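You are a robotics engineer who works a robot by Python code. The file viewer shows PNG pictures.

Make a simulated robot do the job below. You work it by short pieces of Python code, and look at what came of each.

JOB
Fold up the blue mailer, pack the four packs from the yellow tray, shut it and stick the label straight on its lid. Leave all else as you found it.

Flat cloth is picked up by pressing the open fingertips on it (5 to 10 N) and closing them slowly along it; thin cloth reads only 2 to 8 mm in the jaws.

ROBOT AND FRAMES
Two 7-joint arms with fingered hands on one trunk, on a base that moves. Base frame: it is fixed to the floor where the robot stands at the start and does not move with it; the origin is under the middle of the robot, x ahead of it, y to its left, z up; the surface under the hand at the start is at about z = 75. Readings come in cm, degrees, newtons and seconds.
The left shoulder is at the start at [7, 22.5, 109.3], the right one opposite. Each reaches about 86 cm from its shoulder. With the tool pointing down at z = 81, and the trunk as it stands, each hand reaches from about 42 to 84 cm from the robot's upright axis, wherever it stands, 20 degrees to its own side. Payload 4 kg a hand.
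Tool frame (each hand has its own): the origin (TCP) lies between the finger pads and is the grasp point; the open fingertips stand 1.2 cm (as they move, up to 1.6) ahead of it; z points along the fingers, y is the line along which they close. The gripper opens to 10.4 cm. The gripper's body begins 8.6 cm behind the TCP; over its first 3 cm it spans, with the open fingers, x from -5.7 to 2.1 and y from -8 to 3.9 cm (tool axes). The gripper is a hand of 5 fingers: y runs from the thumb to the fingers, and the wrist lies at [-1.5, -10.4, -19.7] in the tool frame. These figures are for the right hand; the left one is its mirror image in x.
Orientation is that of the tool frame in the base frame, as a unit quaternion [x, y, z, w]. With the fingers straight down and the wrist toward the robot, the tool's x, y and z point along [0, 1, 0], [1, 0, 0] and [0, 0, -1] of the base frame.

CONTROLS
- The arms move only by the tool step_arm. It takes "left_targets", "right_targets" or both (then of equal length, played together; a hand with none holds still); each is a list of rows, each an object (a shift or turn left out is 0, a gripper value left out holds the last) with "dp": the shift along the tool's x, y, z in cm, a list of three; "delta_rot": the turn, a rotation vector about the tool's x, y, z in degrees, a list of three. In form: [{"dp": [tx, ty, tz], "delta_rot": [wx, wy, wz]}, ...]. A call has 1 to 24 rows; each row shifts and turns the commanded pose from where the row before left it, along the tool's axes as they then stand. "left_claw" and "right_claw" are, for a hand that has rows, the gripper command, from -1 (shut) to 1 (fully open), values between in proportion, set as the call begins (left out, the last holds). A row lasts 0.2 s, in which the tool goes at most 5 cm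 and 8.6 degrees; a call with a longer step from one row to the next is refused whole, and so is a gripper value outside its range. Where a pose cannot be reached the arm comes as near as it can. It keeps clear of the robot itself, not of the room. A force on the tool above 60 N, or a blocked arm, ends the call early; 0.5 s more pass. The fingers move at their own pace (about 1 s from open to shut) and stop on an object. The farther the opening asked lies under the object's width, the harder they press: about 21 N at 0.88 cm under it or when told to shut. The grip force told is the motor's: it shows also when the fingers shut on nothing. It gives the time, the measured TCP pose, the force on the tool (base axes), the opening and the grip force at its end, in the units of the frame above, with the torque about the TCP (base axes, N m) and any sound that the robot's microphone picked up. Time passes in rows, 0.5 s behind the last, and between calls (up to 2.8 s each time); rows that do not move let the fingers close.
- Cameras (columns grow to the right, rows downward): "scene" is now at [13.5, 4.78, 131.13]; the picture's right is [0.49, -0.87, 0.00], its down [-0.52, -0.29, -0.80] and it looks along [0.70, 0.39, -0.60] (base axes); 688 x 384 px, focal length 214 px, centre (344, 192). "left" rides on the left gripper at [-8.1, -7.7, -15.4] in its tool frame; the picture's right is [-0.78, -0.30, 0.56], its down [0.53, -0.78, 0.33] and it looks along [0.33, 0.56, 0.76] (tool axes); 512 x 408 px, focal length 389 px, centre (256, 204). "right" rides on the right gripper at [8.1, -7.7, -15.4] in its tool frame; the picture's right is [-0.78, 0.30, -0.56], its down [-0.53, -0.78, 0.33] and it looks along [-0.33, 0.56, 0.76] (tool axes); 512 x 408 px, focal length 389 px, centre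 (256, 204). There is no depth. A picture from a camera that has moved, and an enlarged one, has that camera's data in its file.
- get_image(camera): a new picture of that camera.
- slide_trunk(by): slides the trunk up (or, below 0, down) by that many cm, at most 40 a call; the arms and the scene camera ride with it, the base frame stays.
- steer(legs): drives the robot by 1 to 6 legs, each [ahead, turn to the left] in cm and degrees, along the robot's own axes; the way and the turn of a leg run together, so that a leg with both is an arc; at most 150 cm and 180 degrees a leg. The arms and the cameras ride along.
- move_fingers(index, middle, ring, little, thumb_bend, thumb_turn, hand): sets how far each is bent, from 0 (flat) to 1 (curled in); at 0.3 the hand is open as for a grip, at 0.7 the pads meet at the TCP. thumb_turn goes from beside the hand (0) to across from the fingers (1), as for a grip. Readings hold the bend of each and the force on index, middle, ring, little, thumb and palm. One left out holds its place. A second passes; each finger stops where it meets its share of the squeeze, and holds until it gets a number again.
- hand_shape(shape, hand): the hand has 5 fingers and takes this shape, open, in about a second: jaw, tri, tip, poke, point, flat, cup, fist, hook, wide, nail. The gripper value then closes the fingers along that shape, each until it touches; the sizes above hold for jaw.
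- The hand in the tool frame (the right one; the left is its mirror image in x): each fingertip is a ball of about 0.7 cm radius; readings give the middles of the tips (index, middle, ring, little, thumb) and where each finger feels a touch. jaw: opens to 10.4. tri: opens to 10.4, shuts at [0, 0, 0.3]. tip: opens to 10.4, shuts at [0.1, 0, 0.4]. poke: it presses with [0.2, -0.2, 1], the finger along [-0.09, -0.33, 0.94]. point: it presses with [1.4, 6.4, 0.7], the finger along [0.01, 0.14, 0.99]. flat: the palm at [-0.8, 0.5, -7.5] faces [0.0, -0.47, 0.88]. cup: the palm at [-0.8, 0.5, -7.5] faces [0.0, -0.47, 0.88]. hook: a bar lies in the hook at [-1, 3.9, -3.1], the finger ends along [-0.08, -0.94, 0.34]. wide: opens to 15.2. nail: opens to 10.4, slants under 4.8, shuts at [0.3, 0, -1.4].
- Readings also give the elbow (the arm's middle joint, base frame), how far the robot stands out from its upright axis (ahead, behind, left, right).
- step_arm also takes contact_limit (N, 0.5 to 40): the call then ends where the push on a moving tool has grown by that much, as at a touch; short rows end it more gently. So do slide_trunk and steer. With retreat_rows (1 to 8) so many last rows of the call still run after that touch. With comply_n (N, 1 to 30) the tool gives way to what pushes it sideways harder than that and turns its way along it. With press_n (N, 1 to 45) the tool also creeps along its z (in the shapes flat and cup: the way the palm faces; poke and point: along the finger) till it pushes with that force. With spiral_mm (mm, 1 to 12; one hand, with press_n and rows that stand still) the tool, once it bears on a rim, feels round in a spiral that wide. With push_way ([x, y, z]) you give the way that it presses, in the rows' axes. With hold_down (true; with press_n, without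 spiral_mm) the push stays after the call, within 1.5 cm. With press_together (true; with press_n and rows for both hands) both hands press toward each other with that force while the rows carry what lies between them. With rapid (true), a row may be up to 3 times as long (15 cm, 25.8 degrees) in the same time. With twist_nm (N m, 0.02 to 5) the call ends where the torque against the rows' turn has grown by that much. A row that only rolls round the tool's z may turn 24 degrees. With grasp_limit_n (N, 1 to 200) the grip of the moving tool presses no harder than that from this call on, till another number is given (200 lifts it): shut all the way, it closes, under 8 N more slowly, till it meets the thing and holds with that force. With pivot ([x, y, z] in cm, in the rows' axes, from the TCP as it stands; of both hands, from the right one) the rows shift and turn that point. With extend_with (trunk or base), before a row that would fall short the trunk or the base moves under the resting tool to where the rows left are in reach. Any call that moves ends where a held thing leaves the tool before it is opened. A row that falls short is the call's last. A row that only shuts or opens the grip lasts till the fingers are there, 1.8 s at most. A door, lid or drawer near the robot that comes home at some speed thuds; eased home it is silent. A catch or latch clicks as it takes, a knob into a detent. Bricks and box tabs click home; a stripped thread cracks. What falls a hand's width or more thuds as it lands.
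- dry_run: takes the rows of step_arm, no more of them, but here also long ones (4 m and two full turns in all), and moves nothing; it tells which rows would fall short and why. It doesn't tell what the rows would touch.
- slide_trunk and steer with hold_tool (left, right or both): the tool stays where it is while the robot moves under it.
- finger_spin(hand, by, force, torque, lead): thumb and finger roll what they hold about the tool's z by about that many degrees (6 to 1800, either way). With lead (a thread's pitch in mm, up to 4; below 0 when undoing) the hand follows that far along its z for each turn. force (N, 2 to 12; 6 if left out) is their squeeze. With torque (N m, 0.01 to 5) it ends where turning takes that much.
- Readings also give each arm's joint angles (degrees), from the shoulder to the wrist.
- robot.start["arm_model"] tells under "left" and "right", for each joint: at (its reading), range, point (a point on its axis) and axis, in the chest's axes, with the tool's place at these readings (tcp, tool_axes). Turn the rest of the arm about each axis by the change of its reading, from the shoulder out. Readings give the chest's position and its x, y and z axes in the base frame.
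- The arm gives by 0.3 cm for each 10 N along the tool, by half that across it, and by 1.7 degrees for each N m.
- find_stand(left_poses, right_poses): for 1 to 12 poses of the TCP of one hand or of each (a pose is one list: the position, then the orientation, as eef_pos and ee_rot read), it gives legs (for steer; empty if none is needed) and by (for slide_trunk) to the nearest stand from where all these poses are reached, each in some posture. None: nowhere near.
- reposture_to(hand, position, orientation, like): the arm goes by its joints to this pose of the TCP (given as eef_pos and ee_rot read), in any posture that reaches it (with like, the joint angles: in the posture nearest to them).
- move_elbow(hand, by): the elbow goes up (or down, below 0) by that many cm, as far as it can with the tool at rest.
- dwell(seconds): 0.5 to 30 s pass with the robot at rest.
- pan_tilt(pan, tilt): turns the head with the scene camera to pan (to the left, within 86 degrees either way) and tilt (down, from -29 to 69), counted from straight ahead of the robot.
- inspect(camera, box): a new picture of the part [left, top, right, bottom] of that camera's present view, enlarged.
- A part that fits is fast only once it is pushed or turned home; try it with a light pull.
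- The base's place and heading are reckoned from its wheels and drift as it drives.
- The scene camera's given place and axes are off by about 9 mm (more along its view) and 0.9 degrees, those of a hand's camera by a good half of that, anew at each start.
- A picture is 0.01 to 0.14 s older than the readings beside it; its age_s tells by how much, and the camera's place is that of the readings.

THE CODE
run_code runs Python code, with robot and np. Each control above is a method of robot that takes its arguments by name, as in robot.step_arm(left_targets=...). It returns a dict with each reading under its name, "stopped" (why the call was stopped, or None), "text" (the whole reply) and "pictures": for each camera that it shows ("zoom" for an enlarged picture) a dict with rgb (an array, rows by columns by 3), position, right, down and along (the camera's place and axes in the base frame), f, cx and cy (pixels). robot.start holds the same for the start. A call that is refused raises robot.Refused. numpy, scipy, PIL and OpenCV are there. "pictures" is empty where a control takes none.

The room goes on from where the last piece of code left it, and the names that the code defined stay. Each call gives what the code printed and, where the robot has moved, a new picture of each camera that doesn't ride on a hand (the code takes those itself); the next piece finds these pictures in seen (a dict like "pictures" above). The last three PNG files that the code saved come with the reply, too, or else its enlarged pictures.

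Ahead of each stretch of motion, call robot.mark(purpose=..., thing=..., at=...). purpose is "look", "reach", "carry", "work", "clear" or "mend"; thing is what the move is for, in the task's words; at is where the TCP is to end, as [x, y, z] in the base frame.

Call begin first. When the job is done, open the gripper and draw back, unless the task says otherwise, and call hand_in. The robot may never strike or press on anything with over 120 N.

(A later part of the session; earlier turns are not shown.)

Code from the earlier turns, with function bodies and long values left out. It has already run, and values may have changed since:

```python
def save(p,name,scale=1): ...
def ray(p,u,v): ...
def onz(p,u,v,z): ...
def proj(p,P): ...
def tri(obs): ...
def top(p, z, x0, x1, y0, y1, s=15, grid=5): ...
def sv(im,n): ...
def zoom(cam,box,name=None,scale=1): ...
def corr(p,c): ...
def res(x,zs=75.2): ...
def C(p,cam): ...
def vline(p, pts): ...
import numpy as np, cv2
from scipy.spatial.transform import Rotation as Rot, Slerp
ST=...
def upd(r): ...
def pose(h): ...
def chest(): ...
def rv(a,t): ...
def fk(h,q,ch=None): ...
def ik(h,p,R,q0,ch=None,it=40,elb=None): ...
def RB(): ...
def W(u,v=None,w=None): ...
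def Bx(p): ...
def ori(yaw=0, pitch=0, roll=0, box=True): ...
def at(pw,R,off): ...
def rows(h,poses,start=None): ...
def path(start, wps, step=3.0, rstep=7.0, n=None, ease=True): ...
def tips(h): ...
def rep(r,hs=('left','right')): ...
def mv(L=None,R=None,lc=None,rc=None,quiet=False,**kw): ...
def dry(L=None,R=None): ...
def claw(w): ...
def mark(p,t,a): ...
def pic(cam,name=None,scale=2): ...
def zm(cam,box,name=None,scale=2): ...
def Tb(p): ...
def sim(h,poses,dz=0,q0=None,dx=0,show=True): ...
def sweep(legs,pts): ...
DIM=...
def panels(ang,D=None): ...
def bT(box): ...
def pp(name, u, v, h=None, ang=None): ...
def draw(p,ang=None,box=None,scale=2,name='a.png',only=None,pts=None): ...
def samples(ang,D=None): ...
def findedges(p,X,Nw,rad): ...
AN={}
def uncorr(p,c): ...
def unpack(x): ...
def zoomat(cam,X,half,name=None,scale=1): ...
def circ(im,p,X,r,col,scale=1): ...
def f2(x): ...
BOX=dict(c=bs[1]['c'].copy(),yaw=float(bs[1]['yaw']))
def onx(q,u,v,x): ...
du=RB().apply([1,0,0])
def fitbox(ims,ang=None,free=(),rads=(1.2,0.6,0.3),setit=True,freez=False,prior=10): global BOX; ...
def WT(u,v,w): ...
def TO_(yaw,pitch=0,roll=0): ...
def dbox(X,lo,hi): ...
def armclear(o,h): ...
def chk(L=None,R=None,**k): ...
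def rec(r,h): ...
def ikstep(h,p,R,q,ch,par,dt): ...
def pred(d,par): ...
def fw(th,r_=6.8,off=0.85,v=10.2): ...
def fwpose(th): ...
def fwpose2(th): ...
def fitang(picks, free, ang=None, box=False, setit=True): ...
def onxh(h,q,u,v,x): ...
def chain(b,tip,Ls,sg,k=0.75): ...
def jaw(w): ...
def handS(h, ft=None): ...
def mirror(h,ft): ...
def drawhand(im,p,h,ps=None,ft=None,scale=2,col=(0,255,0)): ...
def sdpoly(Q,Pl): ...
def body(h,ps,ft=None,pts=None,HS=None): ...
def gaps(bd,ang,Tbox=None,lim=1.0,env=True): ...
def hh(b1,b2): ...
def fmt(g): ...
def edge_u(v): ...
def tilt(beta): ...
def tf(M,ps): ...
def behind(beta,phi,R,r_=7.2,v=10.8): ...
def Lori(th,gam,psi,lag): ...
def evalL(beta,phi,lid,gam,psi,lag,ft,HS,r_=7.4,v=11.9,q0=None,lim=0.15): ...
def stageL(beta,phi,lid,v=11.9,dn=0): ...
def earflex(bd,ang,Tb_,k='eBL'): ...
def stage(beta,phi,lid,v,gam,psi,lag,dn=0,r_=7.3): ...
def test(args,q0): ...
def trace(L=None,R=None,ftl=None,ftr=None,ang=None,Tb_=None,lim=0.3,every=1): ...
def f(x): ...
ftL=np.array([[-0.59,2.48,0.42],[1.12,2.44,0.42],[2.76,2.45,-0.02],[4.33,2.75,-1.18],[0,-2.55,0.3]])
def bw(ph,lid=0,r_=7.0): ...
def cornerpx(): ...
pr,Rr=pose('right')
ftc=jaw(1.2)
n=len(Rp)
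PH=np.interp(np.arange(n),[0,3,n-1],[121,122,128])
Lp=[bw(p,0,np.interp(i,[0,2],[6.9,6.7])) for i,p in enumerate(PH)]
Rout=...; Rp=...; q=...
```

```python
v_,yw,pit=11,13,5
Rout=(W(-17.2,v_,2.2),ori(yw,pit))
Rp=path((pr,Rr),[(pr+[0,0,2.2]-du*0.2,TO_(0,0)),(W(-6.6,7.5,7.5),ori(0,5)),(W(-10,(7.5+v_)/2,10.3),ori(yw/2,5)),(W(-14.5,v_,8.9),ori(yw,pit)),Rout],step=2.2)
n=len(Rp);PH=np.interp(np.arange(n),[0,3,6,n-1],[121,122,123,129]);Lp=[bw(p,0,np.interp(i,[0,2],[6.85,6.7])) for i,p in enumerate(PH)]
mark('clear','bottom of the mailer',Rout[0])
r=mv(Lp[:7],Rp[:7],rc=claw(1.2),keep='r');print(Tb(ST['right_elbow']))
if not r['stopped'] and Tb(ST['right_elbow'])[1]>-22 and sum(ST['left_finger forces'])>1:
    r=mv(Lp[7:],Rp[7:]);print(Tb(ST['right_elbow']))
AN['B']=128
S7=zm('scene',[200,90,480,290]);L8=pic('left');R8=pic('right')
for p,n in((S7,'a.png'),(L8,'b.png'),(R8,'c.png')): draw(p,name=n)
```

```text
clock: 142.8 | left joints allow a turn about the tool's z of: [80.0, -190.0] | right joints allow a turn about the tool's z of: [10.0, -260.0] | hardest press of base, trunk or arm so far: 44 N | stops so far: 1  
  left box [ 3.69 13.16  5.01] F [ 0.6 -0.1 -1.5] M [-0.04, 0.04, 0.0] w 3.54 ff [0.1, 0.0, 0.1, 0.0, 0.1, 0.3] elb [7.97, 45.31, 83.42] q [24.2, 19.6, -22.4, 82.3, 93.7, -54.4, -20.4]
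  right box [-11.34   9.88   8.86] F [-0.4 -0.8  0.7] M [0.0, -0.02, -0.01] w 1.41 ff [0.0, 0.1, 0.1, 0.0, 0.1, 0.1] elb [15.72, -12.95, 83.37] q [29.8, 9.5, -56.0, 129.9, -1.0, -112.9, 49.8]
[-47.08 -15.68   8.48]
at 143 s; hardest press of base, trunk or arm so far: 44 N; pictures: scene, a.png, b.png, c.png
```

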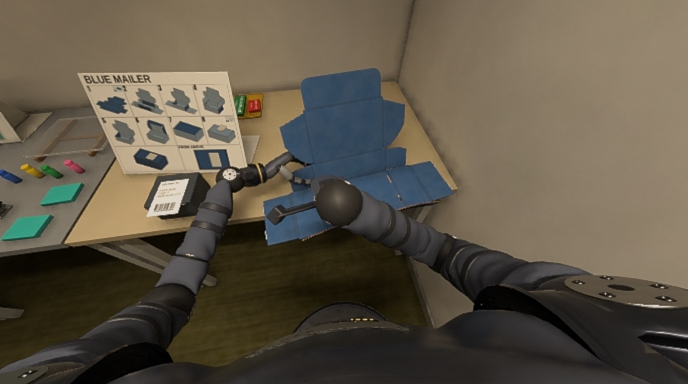

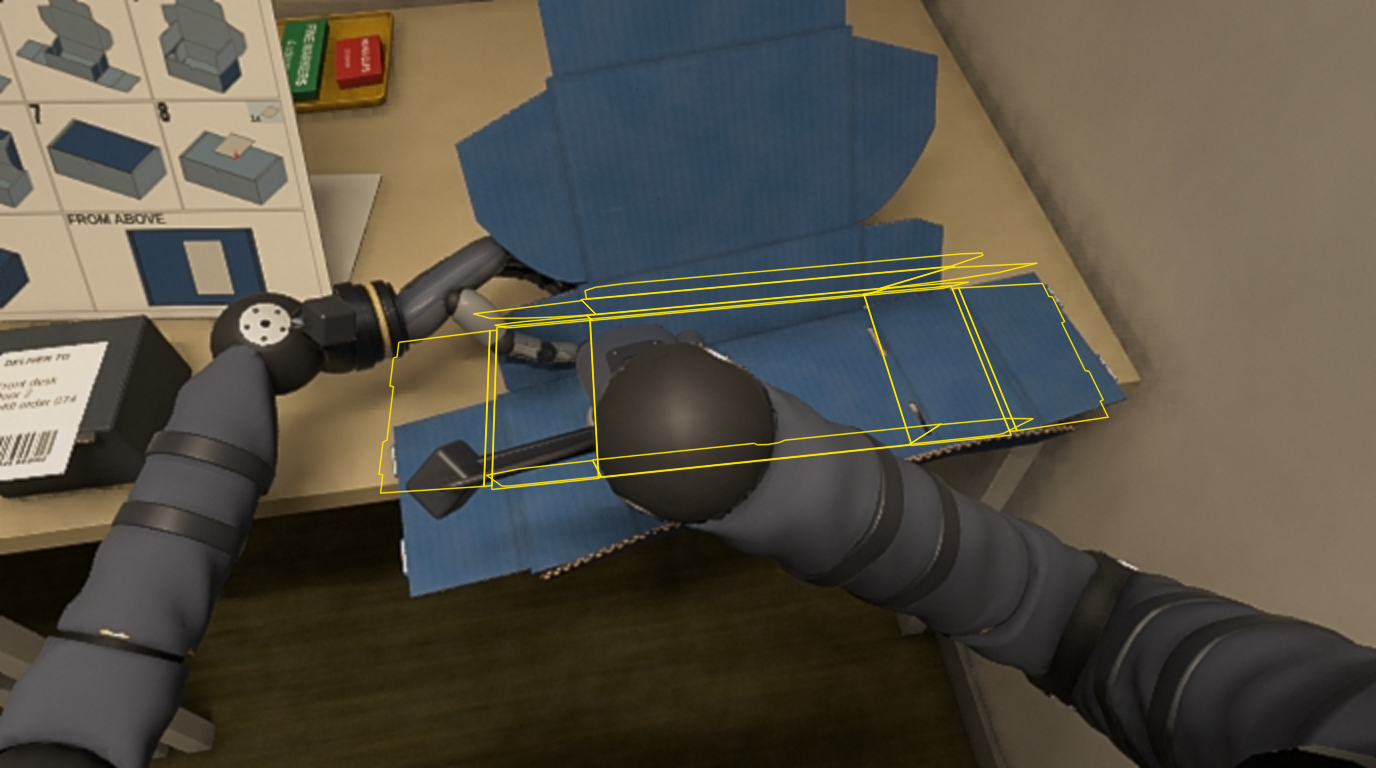

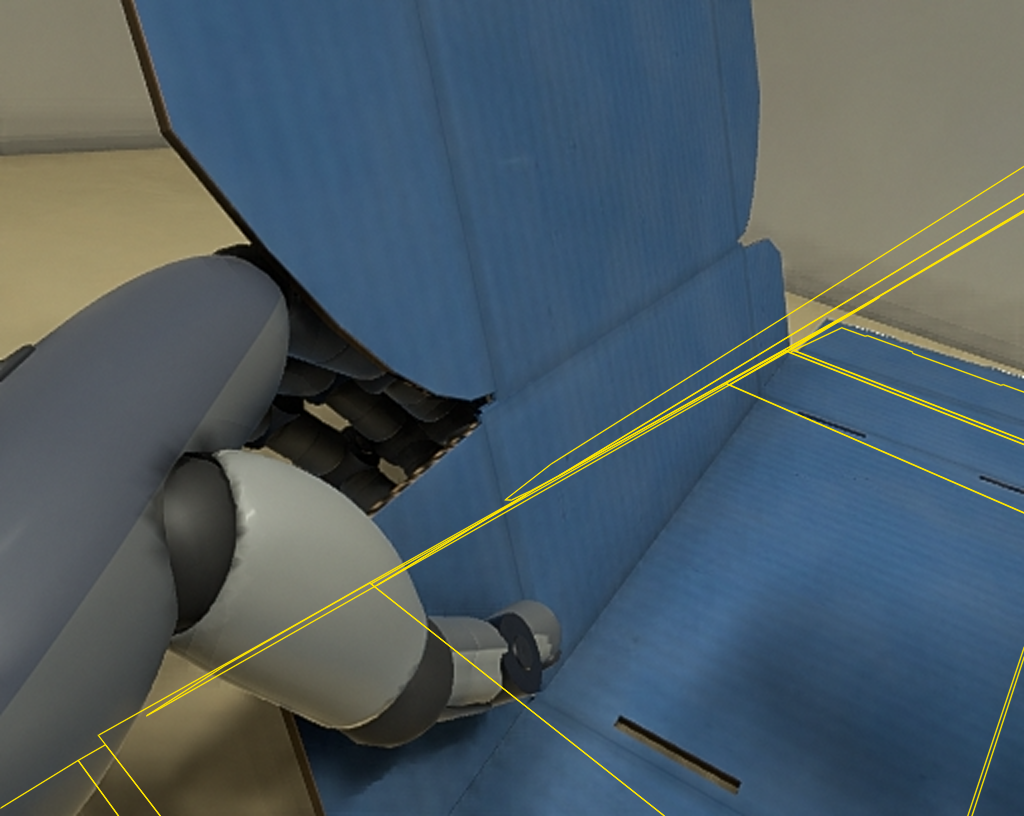

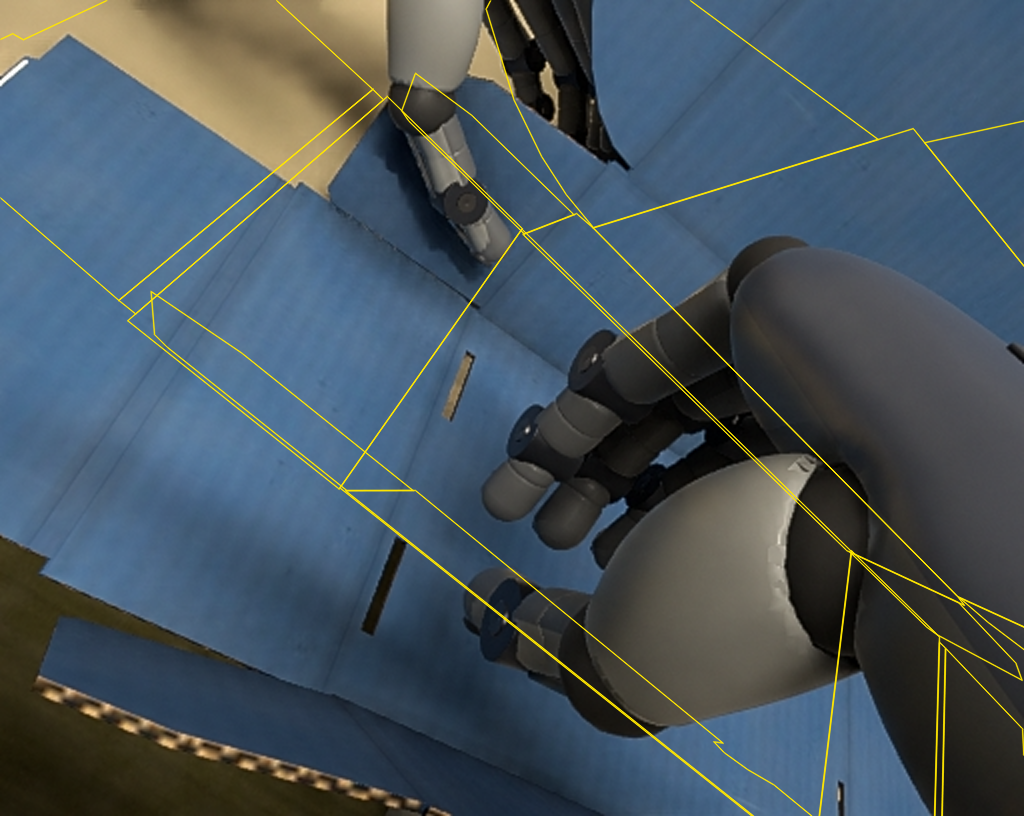

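```python
BOX['c']=BOX['c']-du*3.5;BOX['yaw']+=9
fitang([(R8,68,35,'inL',7.53,29.32),(R8,301,183,'SL',8.25,20.81),(R8,40,573,'SL',-8.25,20.81),(R8,477,308,'base',8.2,12.4),(R8,331,693,'base',-8.2,12.45),
 (S7,394,427,'inL',7.53,29.32),(S7,412,597,'inL',-7.53,29.32),(S7,1033,272,'inR',7.53,-29.32),(S7,1124,398,'inR',-7.53,-29.32),
 (R8,629,168,'B',16.55,11.57),(L8,493,394,'B',16.55,11.57),(S7,457,146,'dL',29,18.71),(S7,937,56,'dR',29,-18.71),(S7,546,78,'lid',32.7,11.57),(S7,852,25,'lid',32.7,-11.57),(L8,163,130,'dL',23.2,18.71),
 (R8,428,810,'F',-16.22,12.34),(R8,38,684,'eFL',-14.44,19.91),(R8,328,190,'eBL',8.9,19.91)],['B','lid','F','eFL','eBL','dL'],ang=dict(AN,B=62),box=True)
print(Tb(BOX['c']),BOX['yaw'],[round(edge_u(v),1) for v in(-20,-12,0,12,20)])
for p,n in((S7,'a.png'),(L8,'b.png'),(R8,'c.png')): draw(p,name=n)
print(fmt(gaps(body('left',pose('left')),AN,lim=1)))
```

```text
{'B': np.float64(70.7), 'lid': np.float64(-2.0), 'F': np.float64(68.3), 'eFL': np.float64(-6.7), 'eBL': np.float64(2.7), 'dL': np.float64(-0.7)} shift [ 0.02 -1.28  1.32] res cm [-0.04  0.18 -0.11  0.02 -0.01  0.02 -0.14  0.02 -0.25  0.1   0.12 -0.01  0.16 -0.11 -0.13  0.02  0.09 -0.08 -0.04  0.1  -0.04  0.07 -0.12 -0.04  0.21 -0.07
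 -0.08 -0.36  0.21 -0.5   0.05  0.1  -0.18 -0.09 -0.1  -0.05 -0.09 -0.04]
[-23.3   -1.38  -0.  ] 14.020972488495051 [np.float64(-4.6), np.float64(-3.4), np.float64(-1.6), np.float64(0.2), np.float64(1.3)]
B/index:-0.1 lid/index:0.6 eBL/index:0.5 eBL/thenar:-0.2 eBL/thumb:-0.1 dL/index:0.4 dL/palm:0.0
at 143 s; hardest press of base, trunk or arm so far: 44 N; pictures: a.png, b.png, c.png
```

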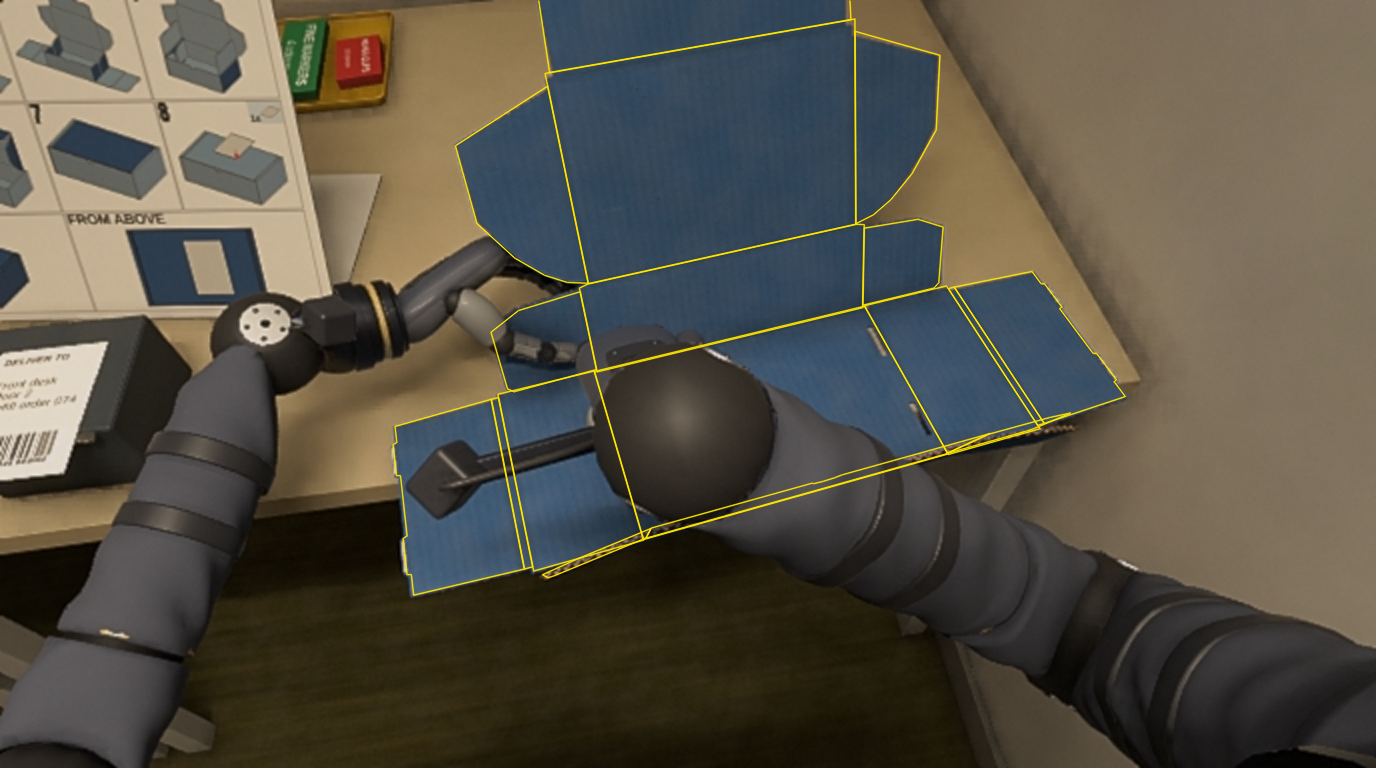

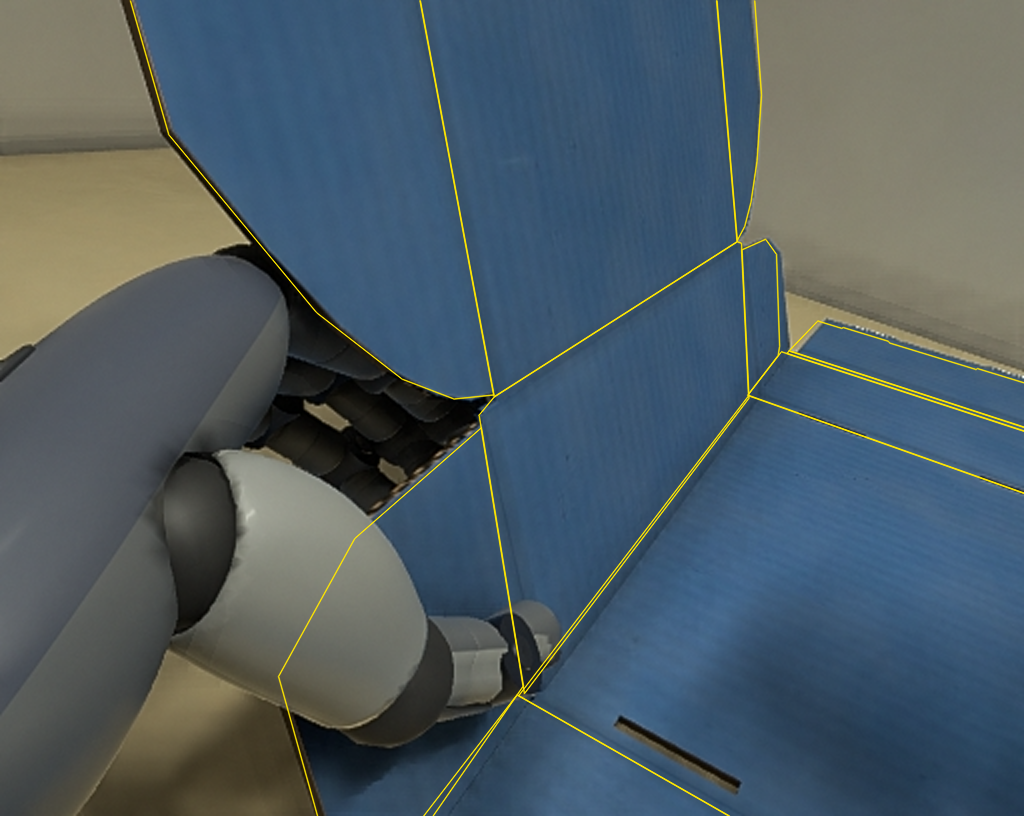

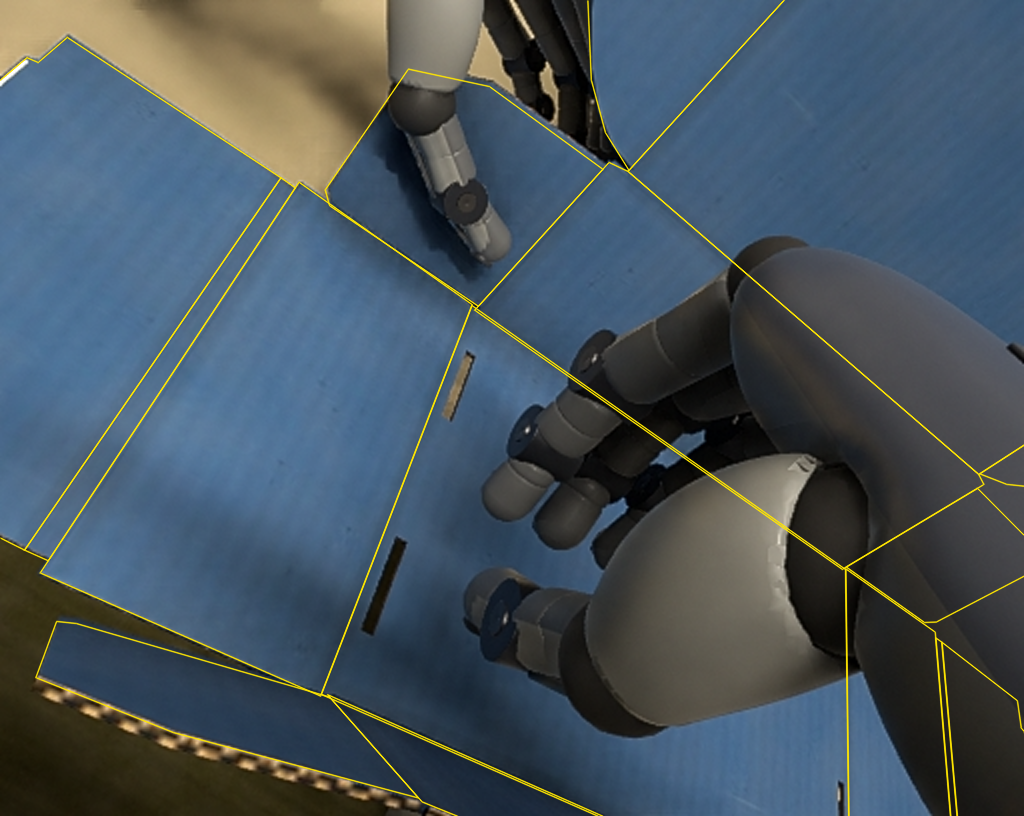

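```python
BOXF=dict(c=WT(-19.2,-0.3,0),yaw=7.2)
def withbox(b,f):
    global BOX
    o=BOX;BOX=b
    try: return f()
    finally: BOX=o
ft7=jaw(8.0);MID=ft7[1]
def stop_pose(yaw,pit,v=9.3,r_=2.0,gap=0.0,F=None):
    X=W(pp('F',-8.2-r_,v,-0.75-gap,dict(AN,F=F or AN['F'])));return at(X,ori(yaw,pit),MID)
pr,Rr=pose('right')
for dz,dx in((0,0),(10,0),(0,-7),(7,-4)):
  for yw,pit in((5,25),(15,28)):
    p0=(pr+[dx,0,dz],Rr);a=stop_pose(yw,pit,gap=1.2);b=withbox(BOXF,lambda:stop_pose(yw+5,pit,F=72))
    Rp=path(p0,[(a[0]+RB().apply([-2.5,0,8]),Slerp([0,1],Rot.concatenate([Rr,a[1]]))(0.7)),(a[0]+RB().apply([-1.2,0,2.5]),a[1]),a,b],step=2.5)
    o=sim('right',Rp,dz=dz,dx=dx);print('     ',dz,dx,yw,pit,fmt(gaps(body('right',a,ft7),AN,lim=0.5)),'|',withbox(BOXF,lambda:fmt(gaps(body('right',b,ft7,o[-1][3]),dict(AN,F=72,B=148),lim=1))))
```

```text
right dz 0 maxerr 4.8 8.3 q [ 16.  29. -75. 130. -34. -80.  67.] elbowT [-56. -26.   8.] wristT [-51.   4.  14.] elbow v range -30.0 -16.0
      0 0 5 25 F/middle:0.4 F/ring:0.4 | F/index:0.4 F/little:-0.2 F/middle:-0.6 F/ring:-0.8
right dz 0 maxerr 7.0 10.8 q [ 18.  38. -76. 131. -32. -66.  69.] elbowT [-56. -31.  10.] wristT [-50.  -0.  13.] elbow v range -34.0 -17.0
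      0 0 15 28 F/ring:0.3 | F/index:0.6 F/little:-0.7 F/middle:-0.5 F/ring:-0.8 WALL/forearm:-1.1
right dz 10 maxerr 0.0 0.0 q [ 12.  29. -78. 113. -43. -68.  81.] elbowT [-58. -26.  17.] wristT [-51.   4.  14.] elbow v range -30.0 -17.0
      10 0 5 25 F/middle:0.4 F/ring:0.4 | F/index:0.4 F/little:-0.2 F/middle:-0.6 F/ring:-0.8
right dz 10 maxerr 0.4 0.5 q [ 12.  35. -77. 113. -46. -54.  82.] elbowT [-59. -29.  19.] wristT [-50.  -0.  13.] elbow v range -33.0 -17.0
      10 0 15 28 F/ring:0.3 | F/index:0.6 F/little:-0.7 F/middle:-0.5 F/ring:-0.8 WALL/forearm:0.1
right dz 0 maxerr 1.2 1.9 q [ 20.  28. -66. 123. -24. -72.  64.] elbowT [-61. -25.   8.] wristT [-51.   4.  14.] elbow v range -29.0 -17.0
      0 -7 5 25 F/middle:0.4 F/ring:0.4 | F/index:0.4 F/little:-0.2 F/middle:-0.6 F/ring:-0.8
right dz 0 maxerr 2.5 3.6 q [ 17.  34. -63. 124. -21. -57.  60.] elbowT [-63. -28.  10.] wristT [-50.  -0.  13.] elbow v range -33.0 -17.0
      0 -7 15 28 F/ring:0.3 | F/index:0.6 F/little:-0.7 F/middle:-0.5 F/ring:-0.8 WALL/forearm:0.9
right dz 7 maxerr 0.0 0.0 q [ 15.  29. -72. 115. -35. -66.  74.] elbowT [-60. -26.  15.] wristT [-51.   4.  14.] elbow v range -30.0 -16.0
      7 -4 5 25 F/middle:0.4 F/ring:0.4 | F/index:0.4 F/little:-0.2 F/middle:-0.6 F/ring:-0.8
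right dz 7 maxerr 0.0 0.0 q [ 13.  35. -70. 116. -36. -51.  73.] elbowT [-62. -29.  16.] wristT [-50.  -0.  13.] elbow v range -33.0 -17.0
      7 -4 15 28 F/ring:0.3 | F/index:0.6 F/little:-0.7 F/middle:-0.5 F/ring:-0.8 WALL/forearm:0.6
at 143 s; hardest press of base, trunk or arm so far: 44 N; pictures: none, as the robot has not moved
```

```python
import inspect, types
g=globals()
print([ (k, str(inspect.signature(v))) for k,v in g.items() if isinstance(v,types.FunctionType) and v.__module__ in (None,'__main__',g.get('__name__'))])
print(AN,BOX,DIM)
print({k:v for k,v in ST.items() if k not in('text','pictures')})
s=zm('scene',[200,60,500,290],'a.png');l=pic('left','b.png');r_=pic('right','c.png')
```

```text
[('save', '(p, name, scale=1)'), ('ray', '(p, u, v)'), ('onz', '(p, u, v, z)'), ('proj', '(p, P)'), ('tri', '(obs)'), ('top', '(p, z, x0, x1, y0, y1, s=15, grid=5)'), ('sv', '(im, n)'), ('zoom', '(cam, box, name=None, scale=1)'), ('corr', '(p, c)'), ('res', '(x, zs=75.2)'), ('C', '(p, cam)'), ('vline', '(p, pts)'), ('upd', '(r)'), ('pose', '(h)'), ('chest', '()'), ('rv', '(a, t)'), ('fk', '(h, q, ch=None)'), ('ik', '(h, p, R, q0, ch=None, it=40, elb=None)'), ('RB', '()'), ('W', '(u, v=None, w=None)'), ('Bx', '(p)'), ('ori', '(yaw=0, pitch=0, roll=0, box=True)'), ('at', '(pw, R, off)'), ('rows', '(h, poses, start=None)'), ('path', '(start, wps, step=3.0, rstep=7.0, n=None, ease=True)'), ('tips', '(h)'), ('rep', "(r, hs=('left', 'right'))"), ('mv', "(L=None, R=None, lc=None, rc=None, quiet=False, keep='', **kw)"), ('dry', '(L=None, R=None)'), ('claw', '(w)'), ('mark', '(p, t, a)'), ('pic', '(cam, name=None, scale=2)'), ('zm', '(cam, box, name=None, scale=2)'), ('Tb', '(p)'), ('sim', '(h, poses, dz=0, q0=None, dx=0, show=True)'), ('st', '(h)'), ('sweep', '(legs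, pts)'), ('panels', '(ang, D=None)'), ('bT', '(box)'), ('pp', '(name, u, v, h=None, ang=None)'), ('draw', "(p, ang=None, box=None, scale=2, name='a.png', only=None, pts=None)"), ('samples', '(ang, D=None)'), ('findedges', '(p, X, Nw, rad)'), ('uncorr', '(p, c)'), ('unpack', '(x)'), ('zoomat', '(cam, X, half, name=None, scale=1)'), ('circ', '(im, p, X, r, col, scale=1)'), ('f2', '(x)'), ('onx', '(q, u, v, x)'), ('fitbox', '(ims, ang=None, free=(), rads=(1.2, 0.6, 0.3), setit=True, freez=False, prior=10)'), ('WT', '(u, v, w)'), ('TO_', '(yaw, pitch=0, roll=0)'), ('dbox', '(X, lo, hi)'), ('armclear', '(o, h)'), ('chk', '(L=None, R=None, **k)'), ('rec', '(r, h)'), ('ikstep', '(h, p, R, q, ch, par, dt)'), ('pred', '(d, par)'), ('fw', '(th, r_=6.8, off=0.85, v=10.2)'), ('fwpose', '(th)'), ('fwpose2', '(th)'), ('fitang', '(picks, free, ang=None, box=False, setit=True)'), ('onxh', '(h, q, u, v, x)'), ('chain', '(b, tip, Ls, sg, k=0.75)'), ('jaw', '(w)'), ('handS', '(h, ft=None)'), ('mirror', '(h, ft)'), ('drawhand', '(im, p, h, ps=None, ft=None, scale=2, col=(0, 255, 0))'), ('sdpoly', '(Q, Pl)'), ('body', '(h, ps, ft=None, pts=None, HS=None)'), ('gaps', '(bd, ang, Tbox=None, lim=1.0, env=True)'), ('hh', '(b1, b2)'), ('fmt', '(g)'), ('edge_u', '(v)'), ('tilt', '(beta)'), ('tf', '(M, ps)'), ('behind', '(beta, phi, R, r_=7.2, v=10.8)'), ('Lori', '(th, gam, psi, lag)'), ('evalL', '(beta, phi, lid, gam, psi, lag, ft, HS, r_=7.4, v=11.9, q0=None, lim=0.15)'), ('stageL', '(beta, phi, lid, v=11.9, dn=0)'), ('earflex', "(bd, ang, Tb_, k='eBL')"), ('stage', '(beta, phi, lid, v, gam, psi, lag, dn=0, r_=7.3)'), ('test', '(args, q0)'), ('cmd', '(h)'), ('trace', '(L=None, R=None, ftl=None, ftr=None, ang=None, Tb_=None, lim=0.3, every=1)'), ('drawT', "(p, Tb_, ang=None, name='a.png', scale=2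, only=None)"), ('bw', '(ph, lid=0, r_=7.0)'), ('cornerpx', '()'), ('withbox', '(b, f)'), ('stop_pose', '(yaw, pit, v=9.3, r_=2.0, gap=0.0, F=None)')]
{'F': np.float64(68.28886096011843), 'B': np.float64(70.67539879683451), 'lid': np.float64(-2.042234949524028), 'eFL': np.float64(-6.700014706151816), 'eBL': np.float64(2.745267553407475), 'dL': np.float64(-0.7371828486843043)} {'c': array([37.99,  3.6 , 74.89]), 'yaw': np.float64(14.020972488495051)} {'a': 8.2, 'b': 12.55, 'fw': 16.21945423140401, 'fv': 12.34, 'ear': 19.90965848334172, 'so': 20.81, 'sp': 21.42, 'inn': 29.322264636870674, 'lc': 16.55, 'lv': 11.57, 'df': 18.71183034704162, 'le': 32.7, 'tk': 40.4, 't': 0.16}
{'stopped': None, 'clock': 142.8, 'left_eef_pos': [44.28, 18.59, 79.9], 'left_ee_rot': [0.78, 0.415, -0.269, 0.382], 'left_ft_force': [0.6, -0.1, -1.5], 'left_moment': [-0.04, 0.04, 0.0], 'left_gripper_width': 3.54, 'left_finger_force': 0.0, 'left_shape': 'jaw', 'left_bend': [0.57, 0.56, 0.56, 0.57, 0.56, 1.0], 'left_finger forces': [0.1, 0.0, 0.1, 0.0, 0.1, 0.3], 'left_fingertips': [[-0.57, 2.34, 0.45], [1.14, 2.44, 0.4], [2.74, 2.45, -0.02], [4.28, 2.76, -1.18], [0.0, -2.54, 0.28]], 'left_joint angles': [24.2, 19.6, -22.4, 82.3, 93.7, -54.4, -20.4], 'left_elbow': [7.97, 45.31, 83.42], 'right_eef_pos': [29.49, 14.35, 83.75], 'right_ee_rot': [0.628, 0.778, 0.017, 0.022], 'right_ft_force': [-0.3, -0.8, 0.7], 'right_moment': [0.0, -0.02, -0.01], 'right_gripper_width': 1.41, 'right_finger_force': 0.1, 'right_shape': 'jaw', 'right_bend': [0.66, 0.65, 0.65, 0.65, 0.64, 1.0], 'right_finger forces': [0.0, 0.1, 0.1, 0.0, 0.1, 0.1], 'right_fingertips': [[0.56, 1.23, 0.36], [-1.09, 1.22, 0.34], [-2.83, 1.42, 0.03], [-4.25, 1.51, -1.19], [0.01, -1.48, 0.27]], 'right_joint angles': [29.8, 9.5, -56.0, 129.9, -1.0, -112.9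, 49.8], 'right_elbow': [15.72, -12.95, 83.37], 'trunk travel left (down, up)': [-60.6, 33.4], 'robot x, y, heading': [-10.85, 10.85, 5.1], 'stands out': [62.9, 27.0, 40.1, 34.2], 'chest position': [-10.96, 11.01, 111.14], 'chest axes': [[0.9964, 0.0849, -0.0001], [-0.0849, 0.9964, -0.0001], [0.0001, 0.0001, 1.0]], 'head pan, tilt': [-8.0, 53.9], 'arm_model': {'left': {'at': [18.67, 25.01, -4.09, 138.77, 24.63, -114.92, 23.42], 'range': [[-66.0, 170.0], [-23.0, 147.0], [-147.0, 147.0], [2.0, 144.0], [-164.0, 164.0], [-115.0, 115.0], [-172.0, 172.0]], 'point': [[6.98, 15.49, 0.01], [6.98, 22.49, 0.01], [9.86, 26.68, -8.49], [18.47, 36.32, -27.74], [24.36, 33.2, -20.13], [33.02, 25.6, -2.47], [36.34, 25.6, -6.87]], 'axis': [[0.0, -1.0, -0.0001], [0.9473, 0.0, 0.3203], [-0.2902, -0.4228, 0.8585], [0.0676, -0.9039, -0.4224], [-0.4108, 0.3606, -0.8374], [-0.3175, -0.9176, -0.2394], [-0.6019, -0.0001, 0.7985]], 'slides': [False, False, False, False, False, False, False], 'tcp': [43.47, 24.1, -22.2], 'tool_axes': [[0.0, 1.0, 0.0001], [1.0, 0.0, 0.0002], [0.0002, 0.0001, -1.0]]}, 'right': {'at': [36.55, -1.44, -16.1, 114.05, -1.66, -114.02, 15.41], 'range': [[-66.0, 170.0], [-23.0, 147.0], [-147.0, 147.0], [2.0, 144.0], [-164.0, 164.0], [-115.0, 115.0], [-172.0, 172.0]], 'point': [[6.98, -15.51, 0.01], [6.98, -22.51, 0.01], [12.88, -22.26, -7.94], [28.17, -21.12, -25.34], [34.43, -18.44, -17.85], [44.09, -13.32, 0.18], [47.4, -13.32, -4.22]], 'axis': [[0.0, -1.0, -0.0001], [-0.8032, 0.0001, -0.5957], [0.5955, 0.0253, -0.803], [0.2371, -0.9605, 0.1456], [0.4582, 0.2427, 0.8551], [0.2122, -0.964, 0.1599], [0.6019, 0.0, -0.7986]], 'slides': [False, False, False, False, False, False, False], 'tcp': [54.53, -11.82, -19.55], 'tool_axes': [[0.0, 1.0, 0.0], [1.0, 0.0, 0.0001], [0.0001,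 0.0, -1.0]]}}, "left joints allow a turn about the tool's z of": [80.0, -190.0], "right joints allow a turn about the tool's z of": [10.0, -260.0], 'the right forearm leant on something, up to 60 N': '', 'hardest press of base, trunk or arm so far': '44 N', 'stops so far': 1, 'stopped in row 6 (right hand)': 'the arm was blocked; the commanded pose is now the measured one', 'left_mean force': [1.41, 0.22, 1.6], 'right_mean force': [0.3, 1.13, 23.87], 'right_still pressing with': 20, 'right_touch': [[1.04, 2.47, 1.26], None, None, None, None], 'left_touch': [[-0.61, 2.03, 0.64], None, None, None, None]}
at 143 s; hardest press of base, trunk or arm so far: 44 N; pictures: a.png, b.png, c.png
```

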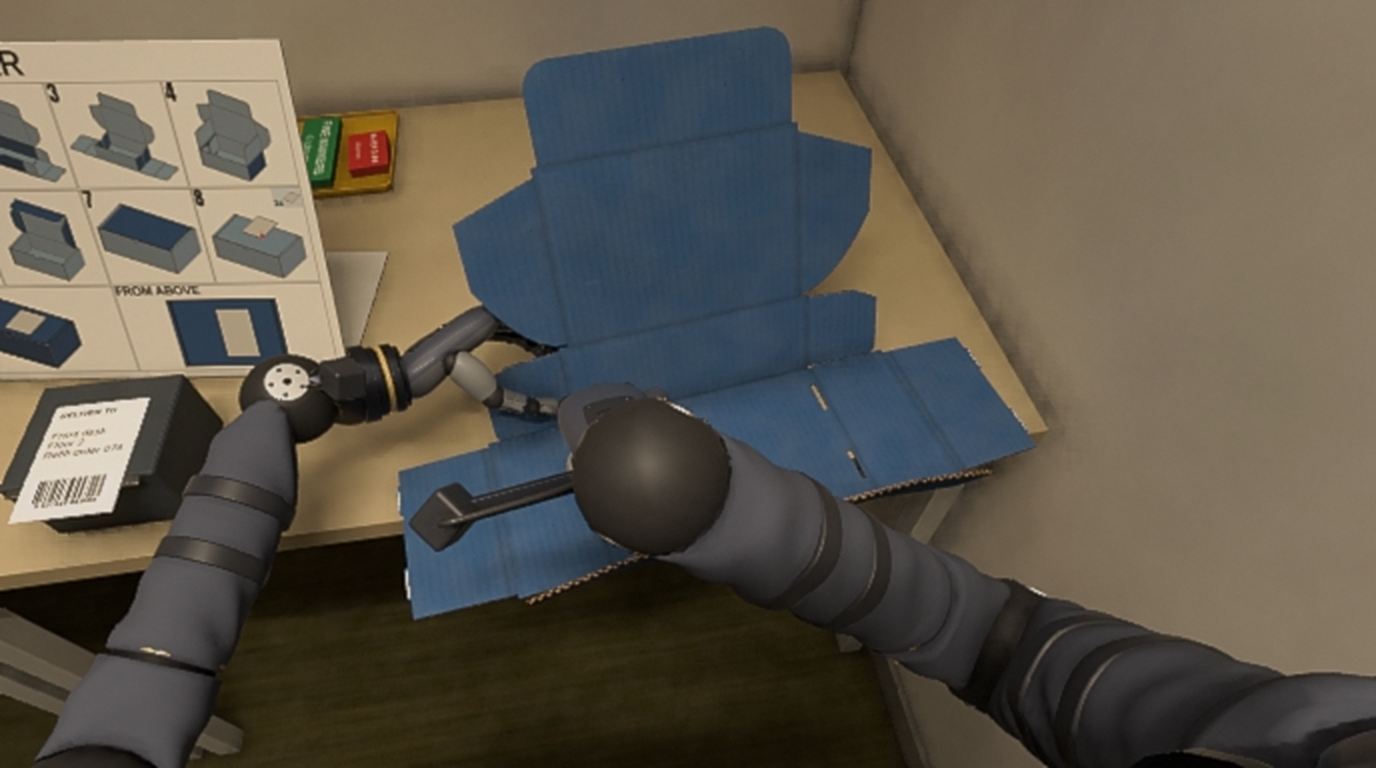

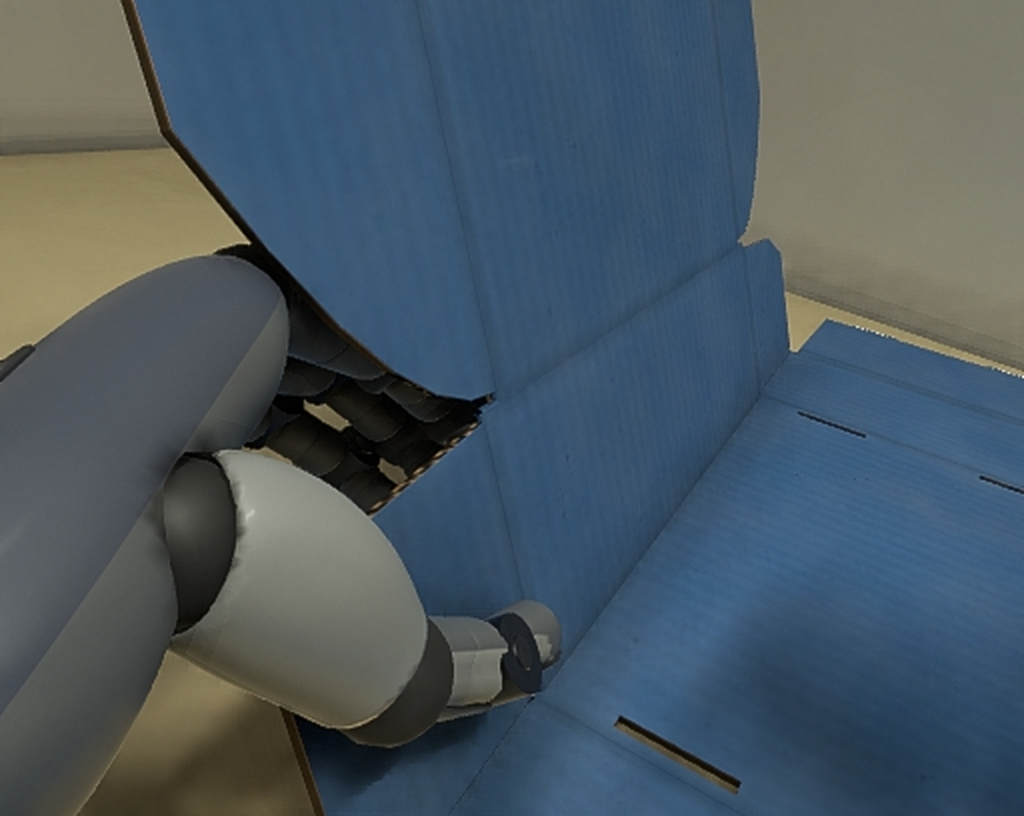

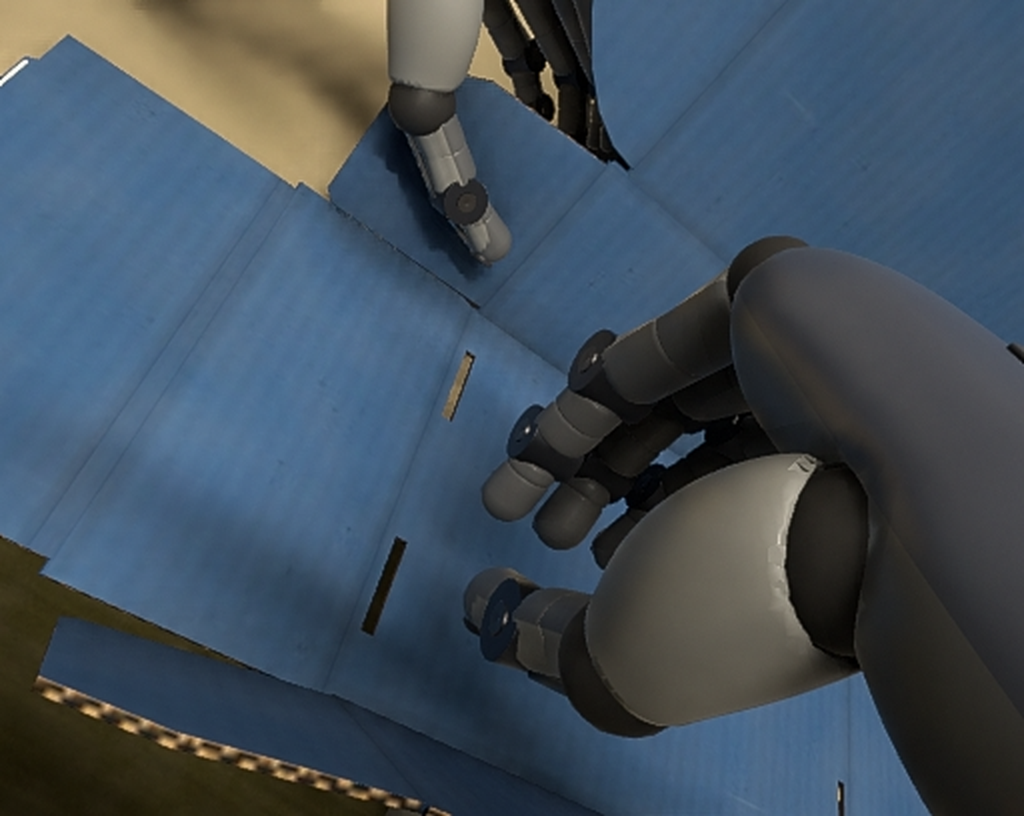

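```python
print('L tips box',Bx(tips('left')).round(1));print('R tips box',Bx(tips('right')).round(1))
print(fmt(gaps(body('left',pose('left')),AN,lim=1.5)))
print(fmt(gaps(body('right',pose('right')),AN,lim=1.5)))
FLAT=np.array([[0.9,9.7,-2.3],[-1.15,10.6,-1.9],[-3.2,10.1,-2.1],[-5.3,8.0,-3.6],[4.2,0,-5]])
def evalflat(P_,ut,v,yaw=0,B=146):
    ps=at(W(ut,v,0.25+0.16+0.7),ori(yaw,P_),FLAT[1]);o=sim('right',path(pose('right'),[ps]),show=False)
    b=body('right',ps,FLAT,pts=o[-1][3])
    for lid in range(0,-40,-2):
        g=[x for x in gaps(b,dict(AN,B=B,lid=lid),lim=0.0,env=False) if x[0] in('lid','tuck','dL','dR','B')]
        if not g: break
    print(P_,ut,v,yaw,'lid',lid,fmt(gaps(b,dict(AN,B=B,lid=lid),lim=0.8)),'| elbow',Tb(o[-1][3][3]).round(0),'q6 %.0f err %.1f'%(o[-1][0][5],o[-1][1]))
for P_ in(-6,-3,0,4,8):
    for ut in(0,1.5,3):
        withbox(BOXF,lambda:evalflat(P_,ut,4.5,5))
```

```text
L tips box [[11.  11.2  6.1]
 [12.1 11.7  4.9]
 [13.2 12.5  3.9]
 [14.7 13.7  3.6]
 [ 7.8 14.2  3.9]]
R tips box [[-4.4 13.   8.6]
 [-4.4 11.4  8.6]
 [-4.3  9.6  8.9]
 [-4.3  8.2 10.2]
 [-7.1 12.5  8.5]]
B/index:-0.1 B/middle:1.3 lid/index:0.6 eBL/index:0.5 eBL/middle:1.4 eBL/thenar:-0.2 eBL/thumb:-0.1 dL/index:0.4 dL/palm:0.0

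-6 0 4.5 5 lid -14 base/index:0.8 base/middle:0.3 base/ring:0.5 F/palm:0.7 F/thenar:0.1 F/thumb:-0.5 tuck/forearm:0.2 tuck/wrist:0.5 TABLE/middle:0.4 | elbow [-52. -23.   8.] q6 -99 err 0.0
-6 1.5 4.5 5 lid -18 base/index:0.8 base/middle:0.3 base/ring:0.5 F/thenar:-1.4 F/thumb:-0.8 tuck/forearm:0.5 tuck/wrist:0.8 TABLE/middle:0.4 | elbow [-51. -22.   8.] q6 -98 err 0.0
-6 3 4.5 5 lid -20 base/index:0.8 base/middle:0.3 base/ring:0.5 F/thenar:-0.6 F/thumb:-1.2 B/little:0.6 B/middle:0.3 B/ring:0.4 lid/little:0.6 lid/middle:0.3 lid/ring:0.4 tuck/forearm:0.1 tuck/wrist:0.4 TABLE/middle:0.4 | elbow [-51. -22.   8.] q6 -97 err 0.0
-3 0 4.5 5 lid -10 base/index:0.7 base/middle:0.3 base/ring:0.5 F/palm:0.1 F/thenar:0.3 F/thumb:-0.1 tuck/forearm:0.0 tuck/wrist:0.3 TABLE/middle:0.4 | elbow [-53. -23.   8.] q6 -96 err 0.0
-3 1.5 4.5 5 lid -14 base/index:0.7 base/middle:0.3 base/ring:0.5 F/thenar:-1.2 F/thumb:-0.7 tuck/forearm:0.2 tuck/wrist:0.5 TABLE/middle:0.4 | elbow [-52. -23.   8.] q6 -95 err 0.0
-3 3 4.5 5 lid -18 base/index:0.7 base/middle:0.3 base/ring:0.5 F/thenar:-1.1 F/thumb:-1.4 B/middle:0.5 B/ring:0.6 lid/middle:0.5 lid/ring:0.6 tuck/forearm:0.7 TABLE/middle:0.4 | elbow [-51. -23.   8.] q6 -94 err 0.0
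0 0 4.5 5 lid -8 base/index:0.7 base/middle:0.3 base/ring:0.5 F/palm:-0.6 F/thenar:0.6 F/thumb:0.3 tuck/forearm:0.5 TABLE/middle:0.4 | elbow [-54. -24.   8.] q6 -92 err 0.0
0 1.5 4.5 5 lid -12 base/index:0.7 base/middle:0.3 base/ring:0.5 F/palm:0.1 F/thenar:-0.9 F/thumb:-0.7 TABLE/middle:0.4 | elbow [-53. -24.   8.] q6 -91 err 0.0
0 3 4.5 5 lid -14 base/index:0.7 base/middle:0.3 base/ring:0.5 F/thenar:-1.6 F/thumb:-1.0 B/middle:0.7 lid/middle:0.7 tuck/forearm:0.5 tuck/wrist:0.8 TABLE/middle:0.4 | elbow [-52. -23.   8.] q6 -90 err 0.0
4 0 4.5 5 lid -2 base/index:0.6 base/middle:0.3 base/ring:0.4 F/palm:-1.3 F/thumb:0.7 tuck/forearm:0.0 tuck/wrist:0.3 TABLE/middle:0.4 | elbow [-55. -25.   8.] q6 -88 err 0.0
4 1.5 4.5 5 lid -6 base/index:0.6 base/middle:0.3 base/ring:0.4 F/palm:-0.9 F/thenar:-0.2 F/thumb:-0.7 tuck/forearm:0.2 tuck/wrist:0.5 TABLE/middle:0.4 | elbow [-54. -25.   8.] q6 -87 err 0.0
4 3 4.5 5 lid -10 base/index:0.6 base/middle:0.3 base/ring:0.4 F/palm:-0.2 F/thenar:-1.4 F/thumb:-0.7 tuck/forearm:0.8 TABLE/middle:0.4 | elbow [-53. -24.   8.] q6 -86 err 0.0
8 0 4.5 5 lid 0 base/index:0.5 base/middle:0.3 base/ring:0.4 F/index:0.5 F/little:0.5 F/palm:-1.4 TABLE/middle:0.4 | elbow [-55. -26.   8.] q6 -83 err 0.0
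8 1.5 4.5 5 lid -2 base/index:0.5 base/middle:0.3 base/ring:0.4 F/palm:-1.5 F/thenar:0.5 F/thumb:-0.3 tuck/forearm:0.4 tuck/wrist:0.7 TABLE/middle:0.4 | elbow [-55. -25.   8.] q6 -82 err 0.0
8 3 4.5 5 lid -4 base/index:0.5 base/middle:0.3 base/ring:0.4 F/palm:-1.2 F/thenar:-0.9 F/thumb:-0.8 tuck/forearm:0.2 tuck/wrist:0.5 TABLE/middle:0.4 | elbow [-54. -25.   8.] q6 -81 err 0.0
at 143 s; hardest press of base, trunk or arm so far: 44 N; pictures: none, as the robot has not moved
```

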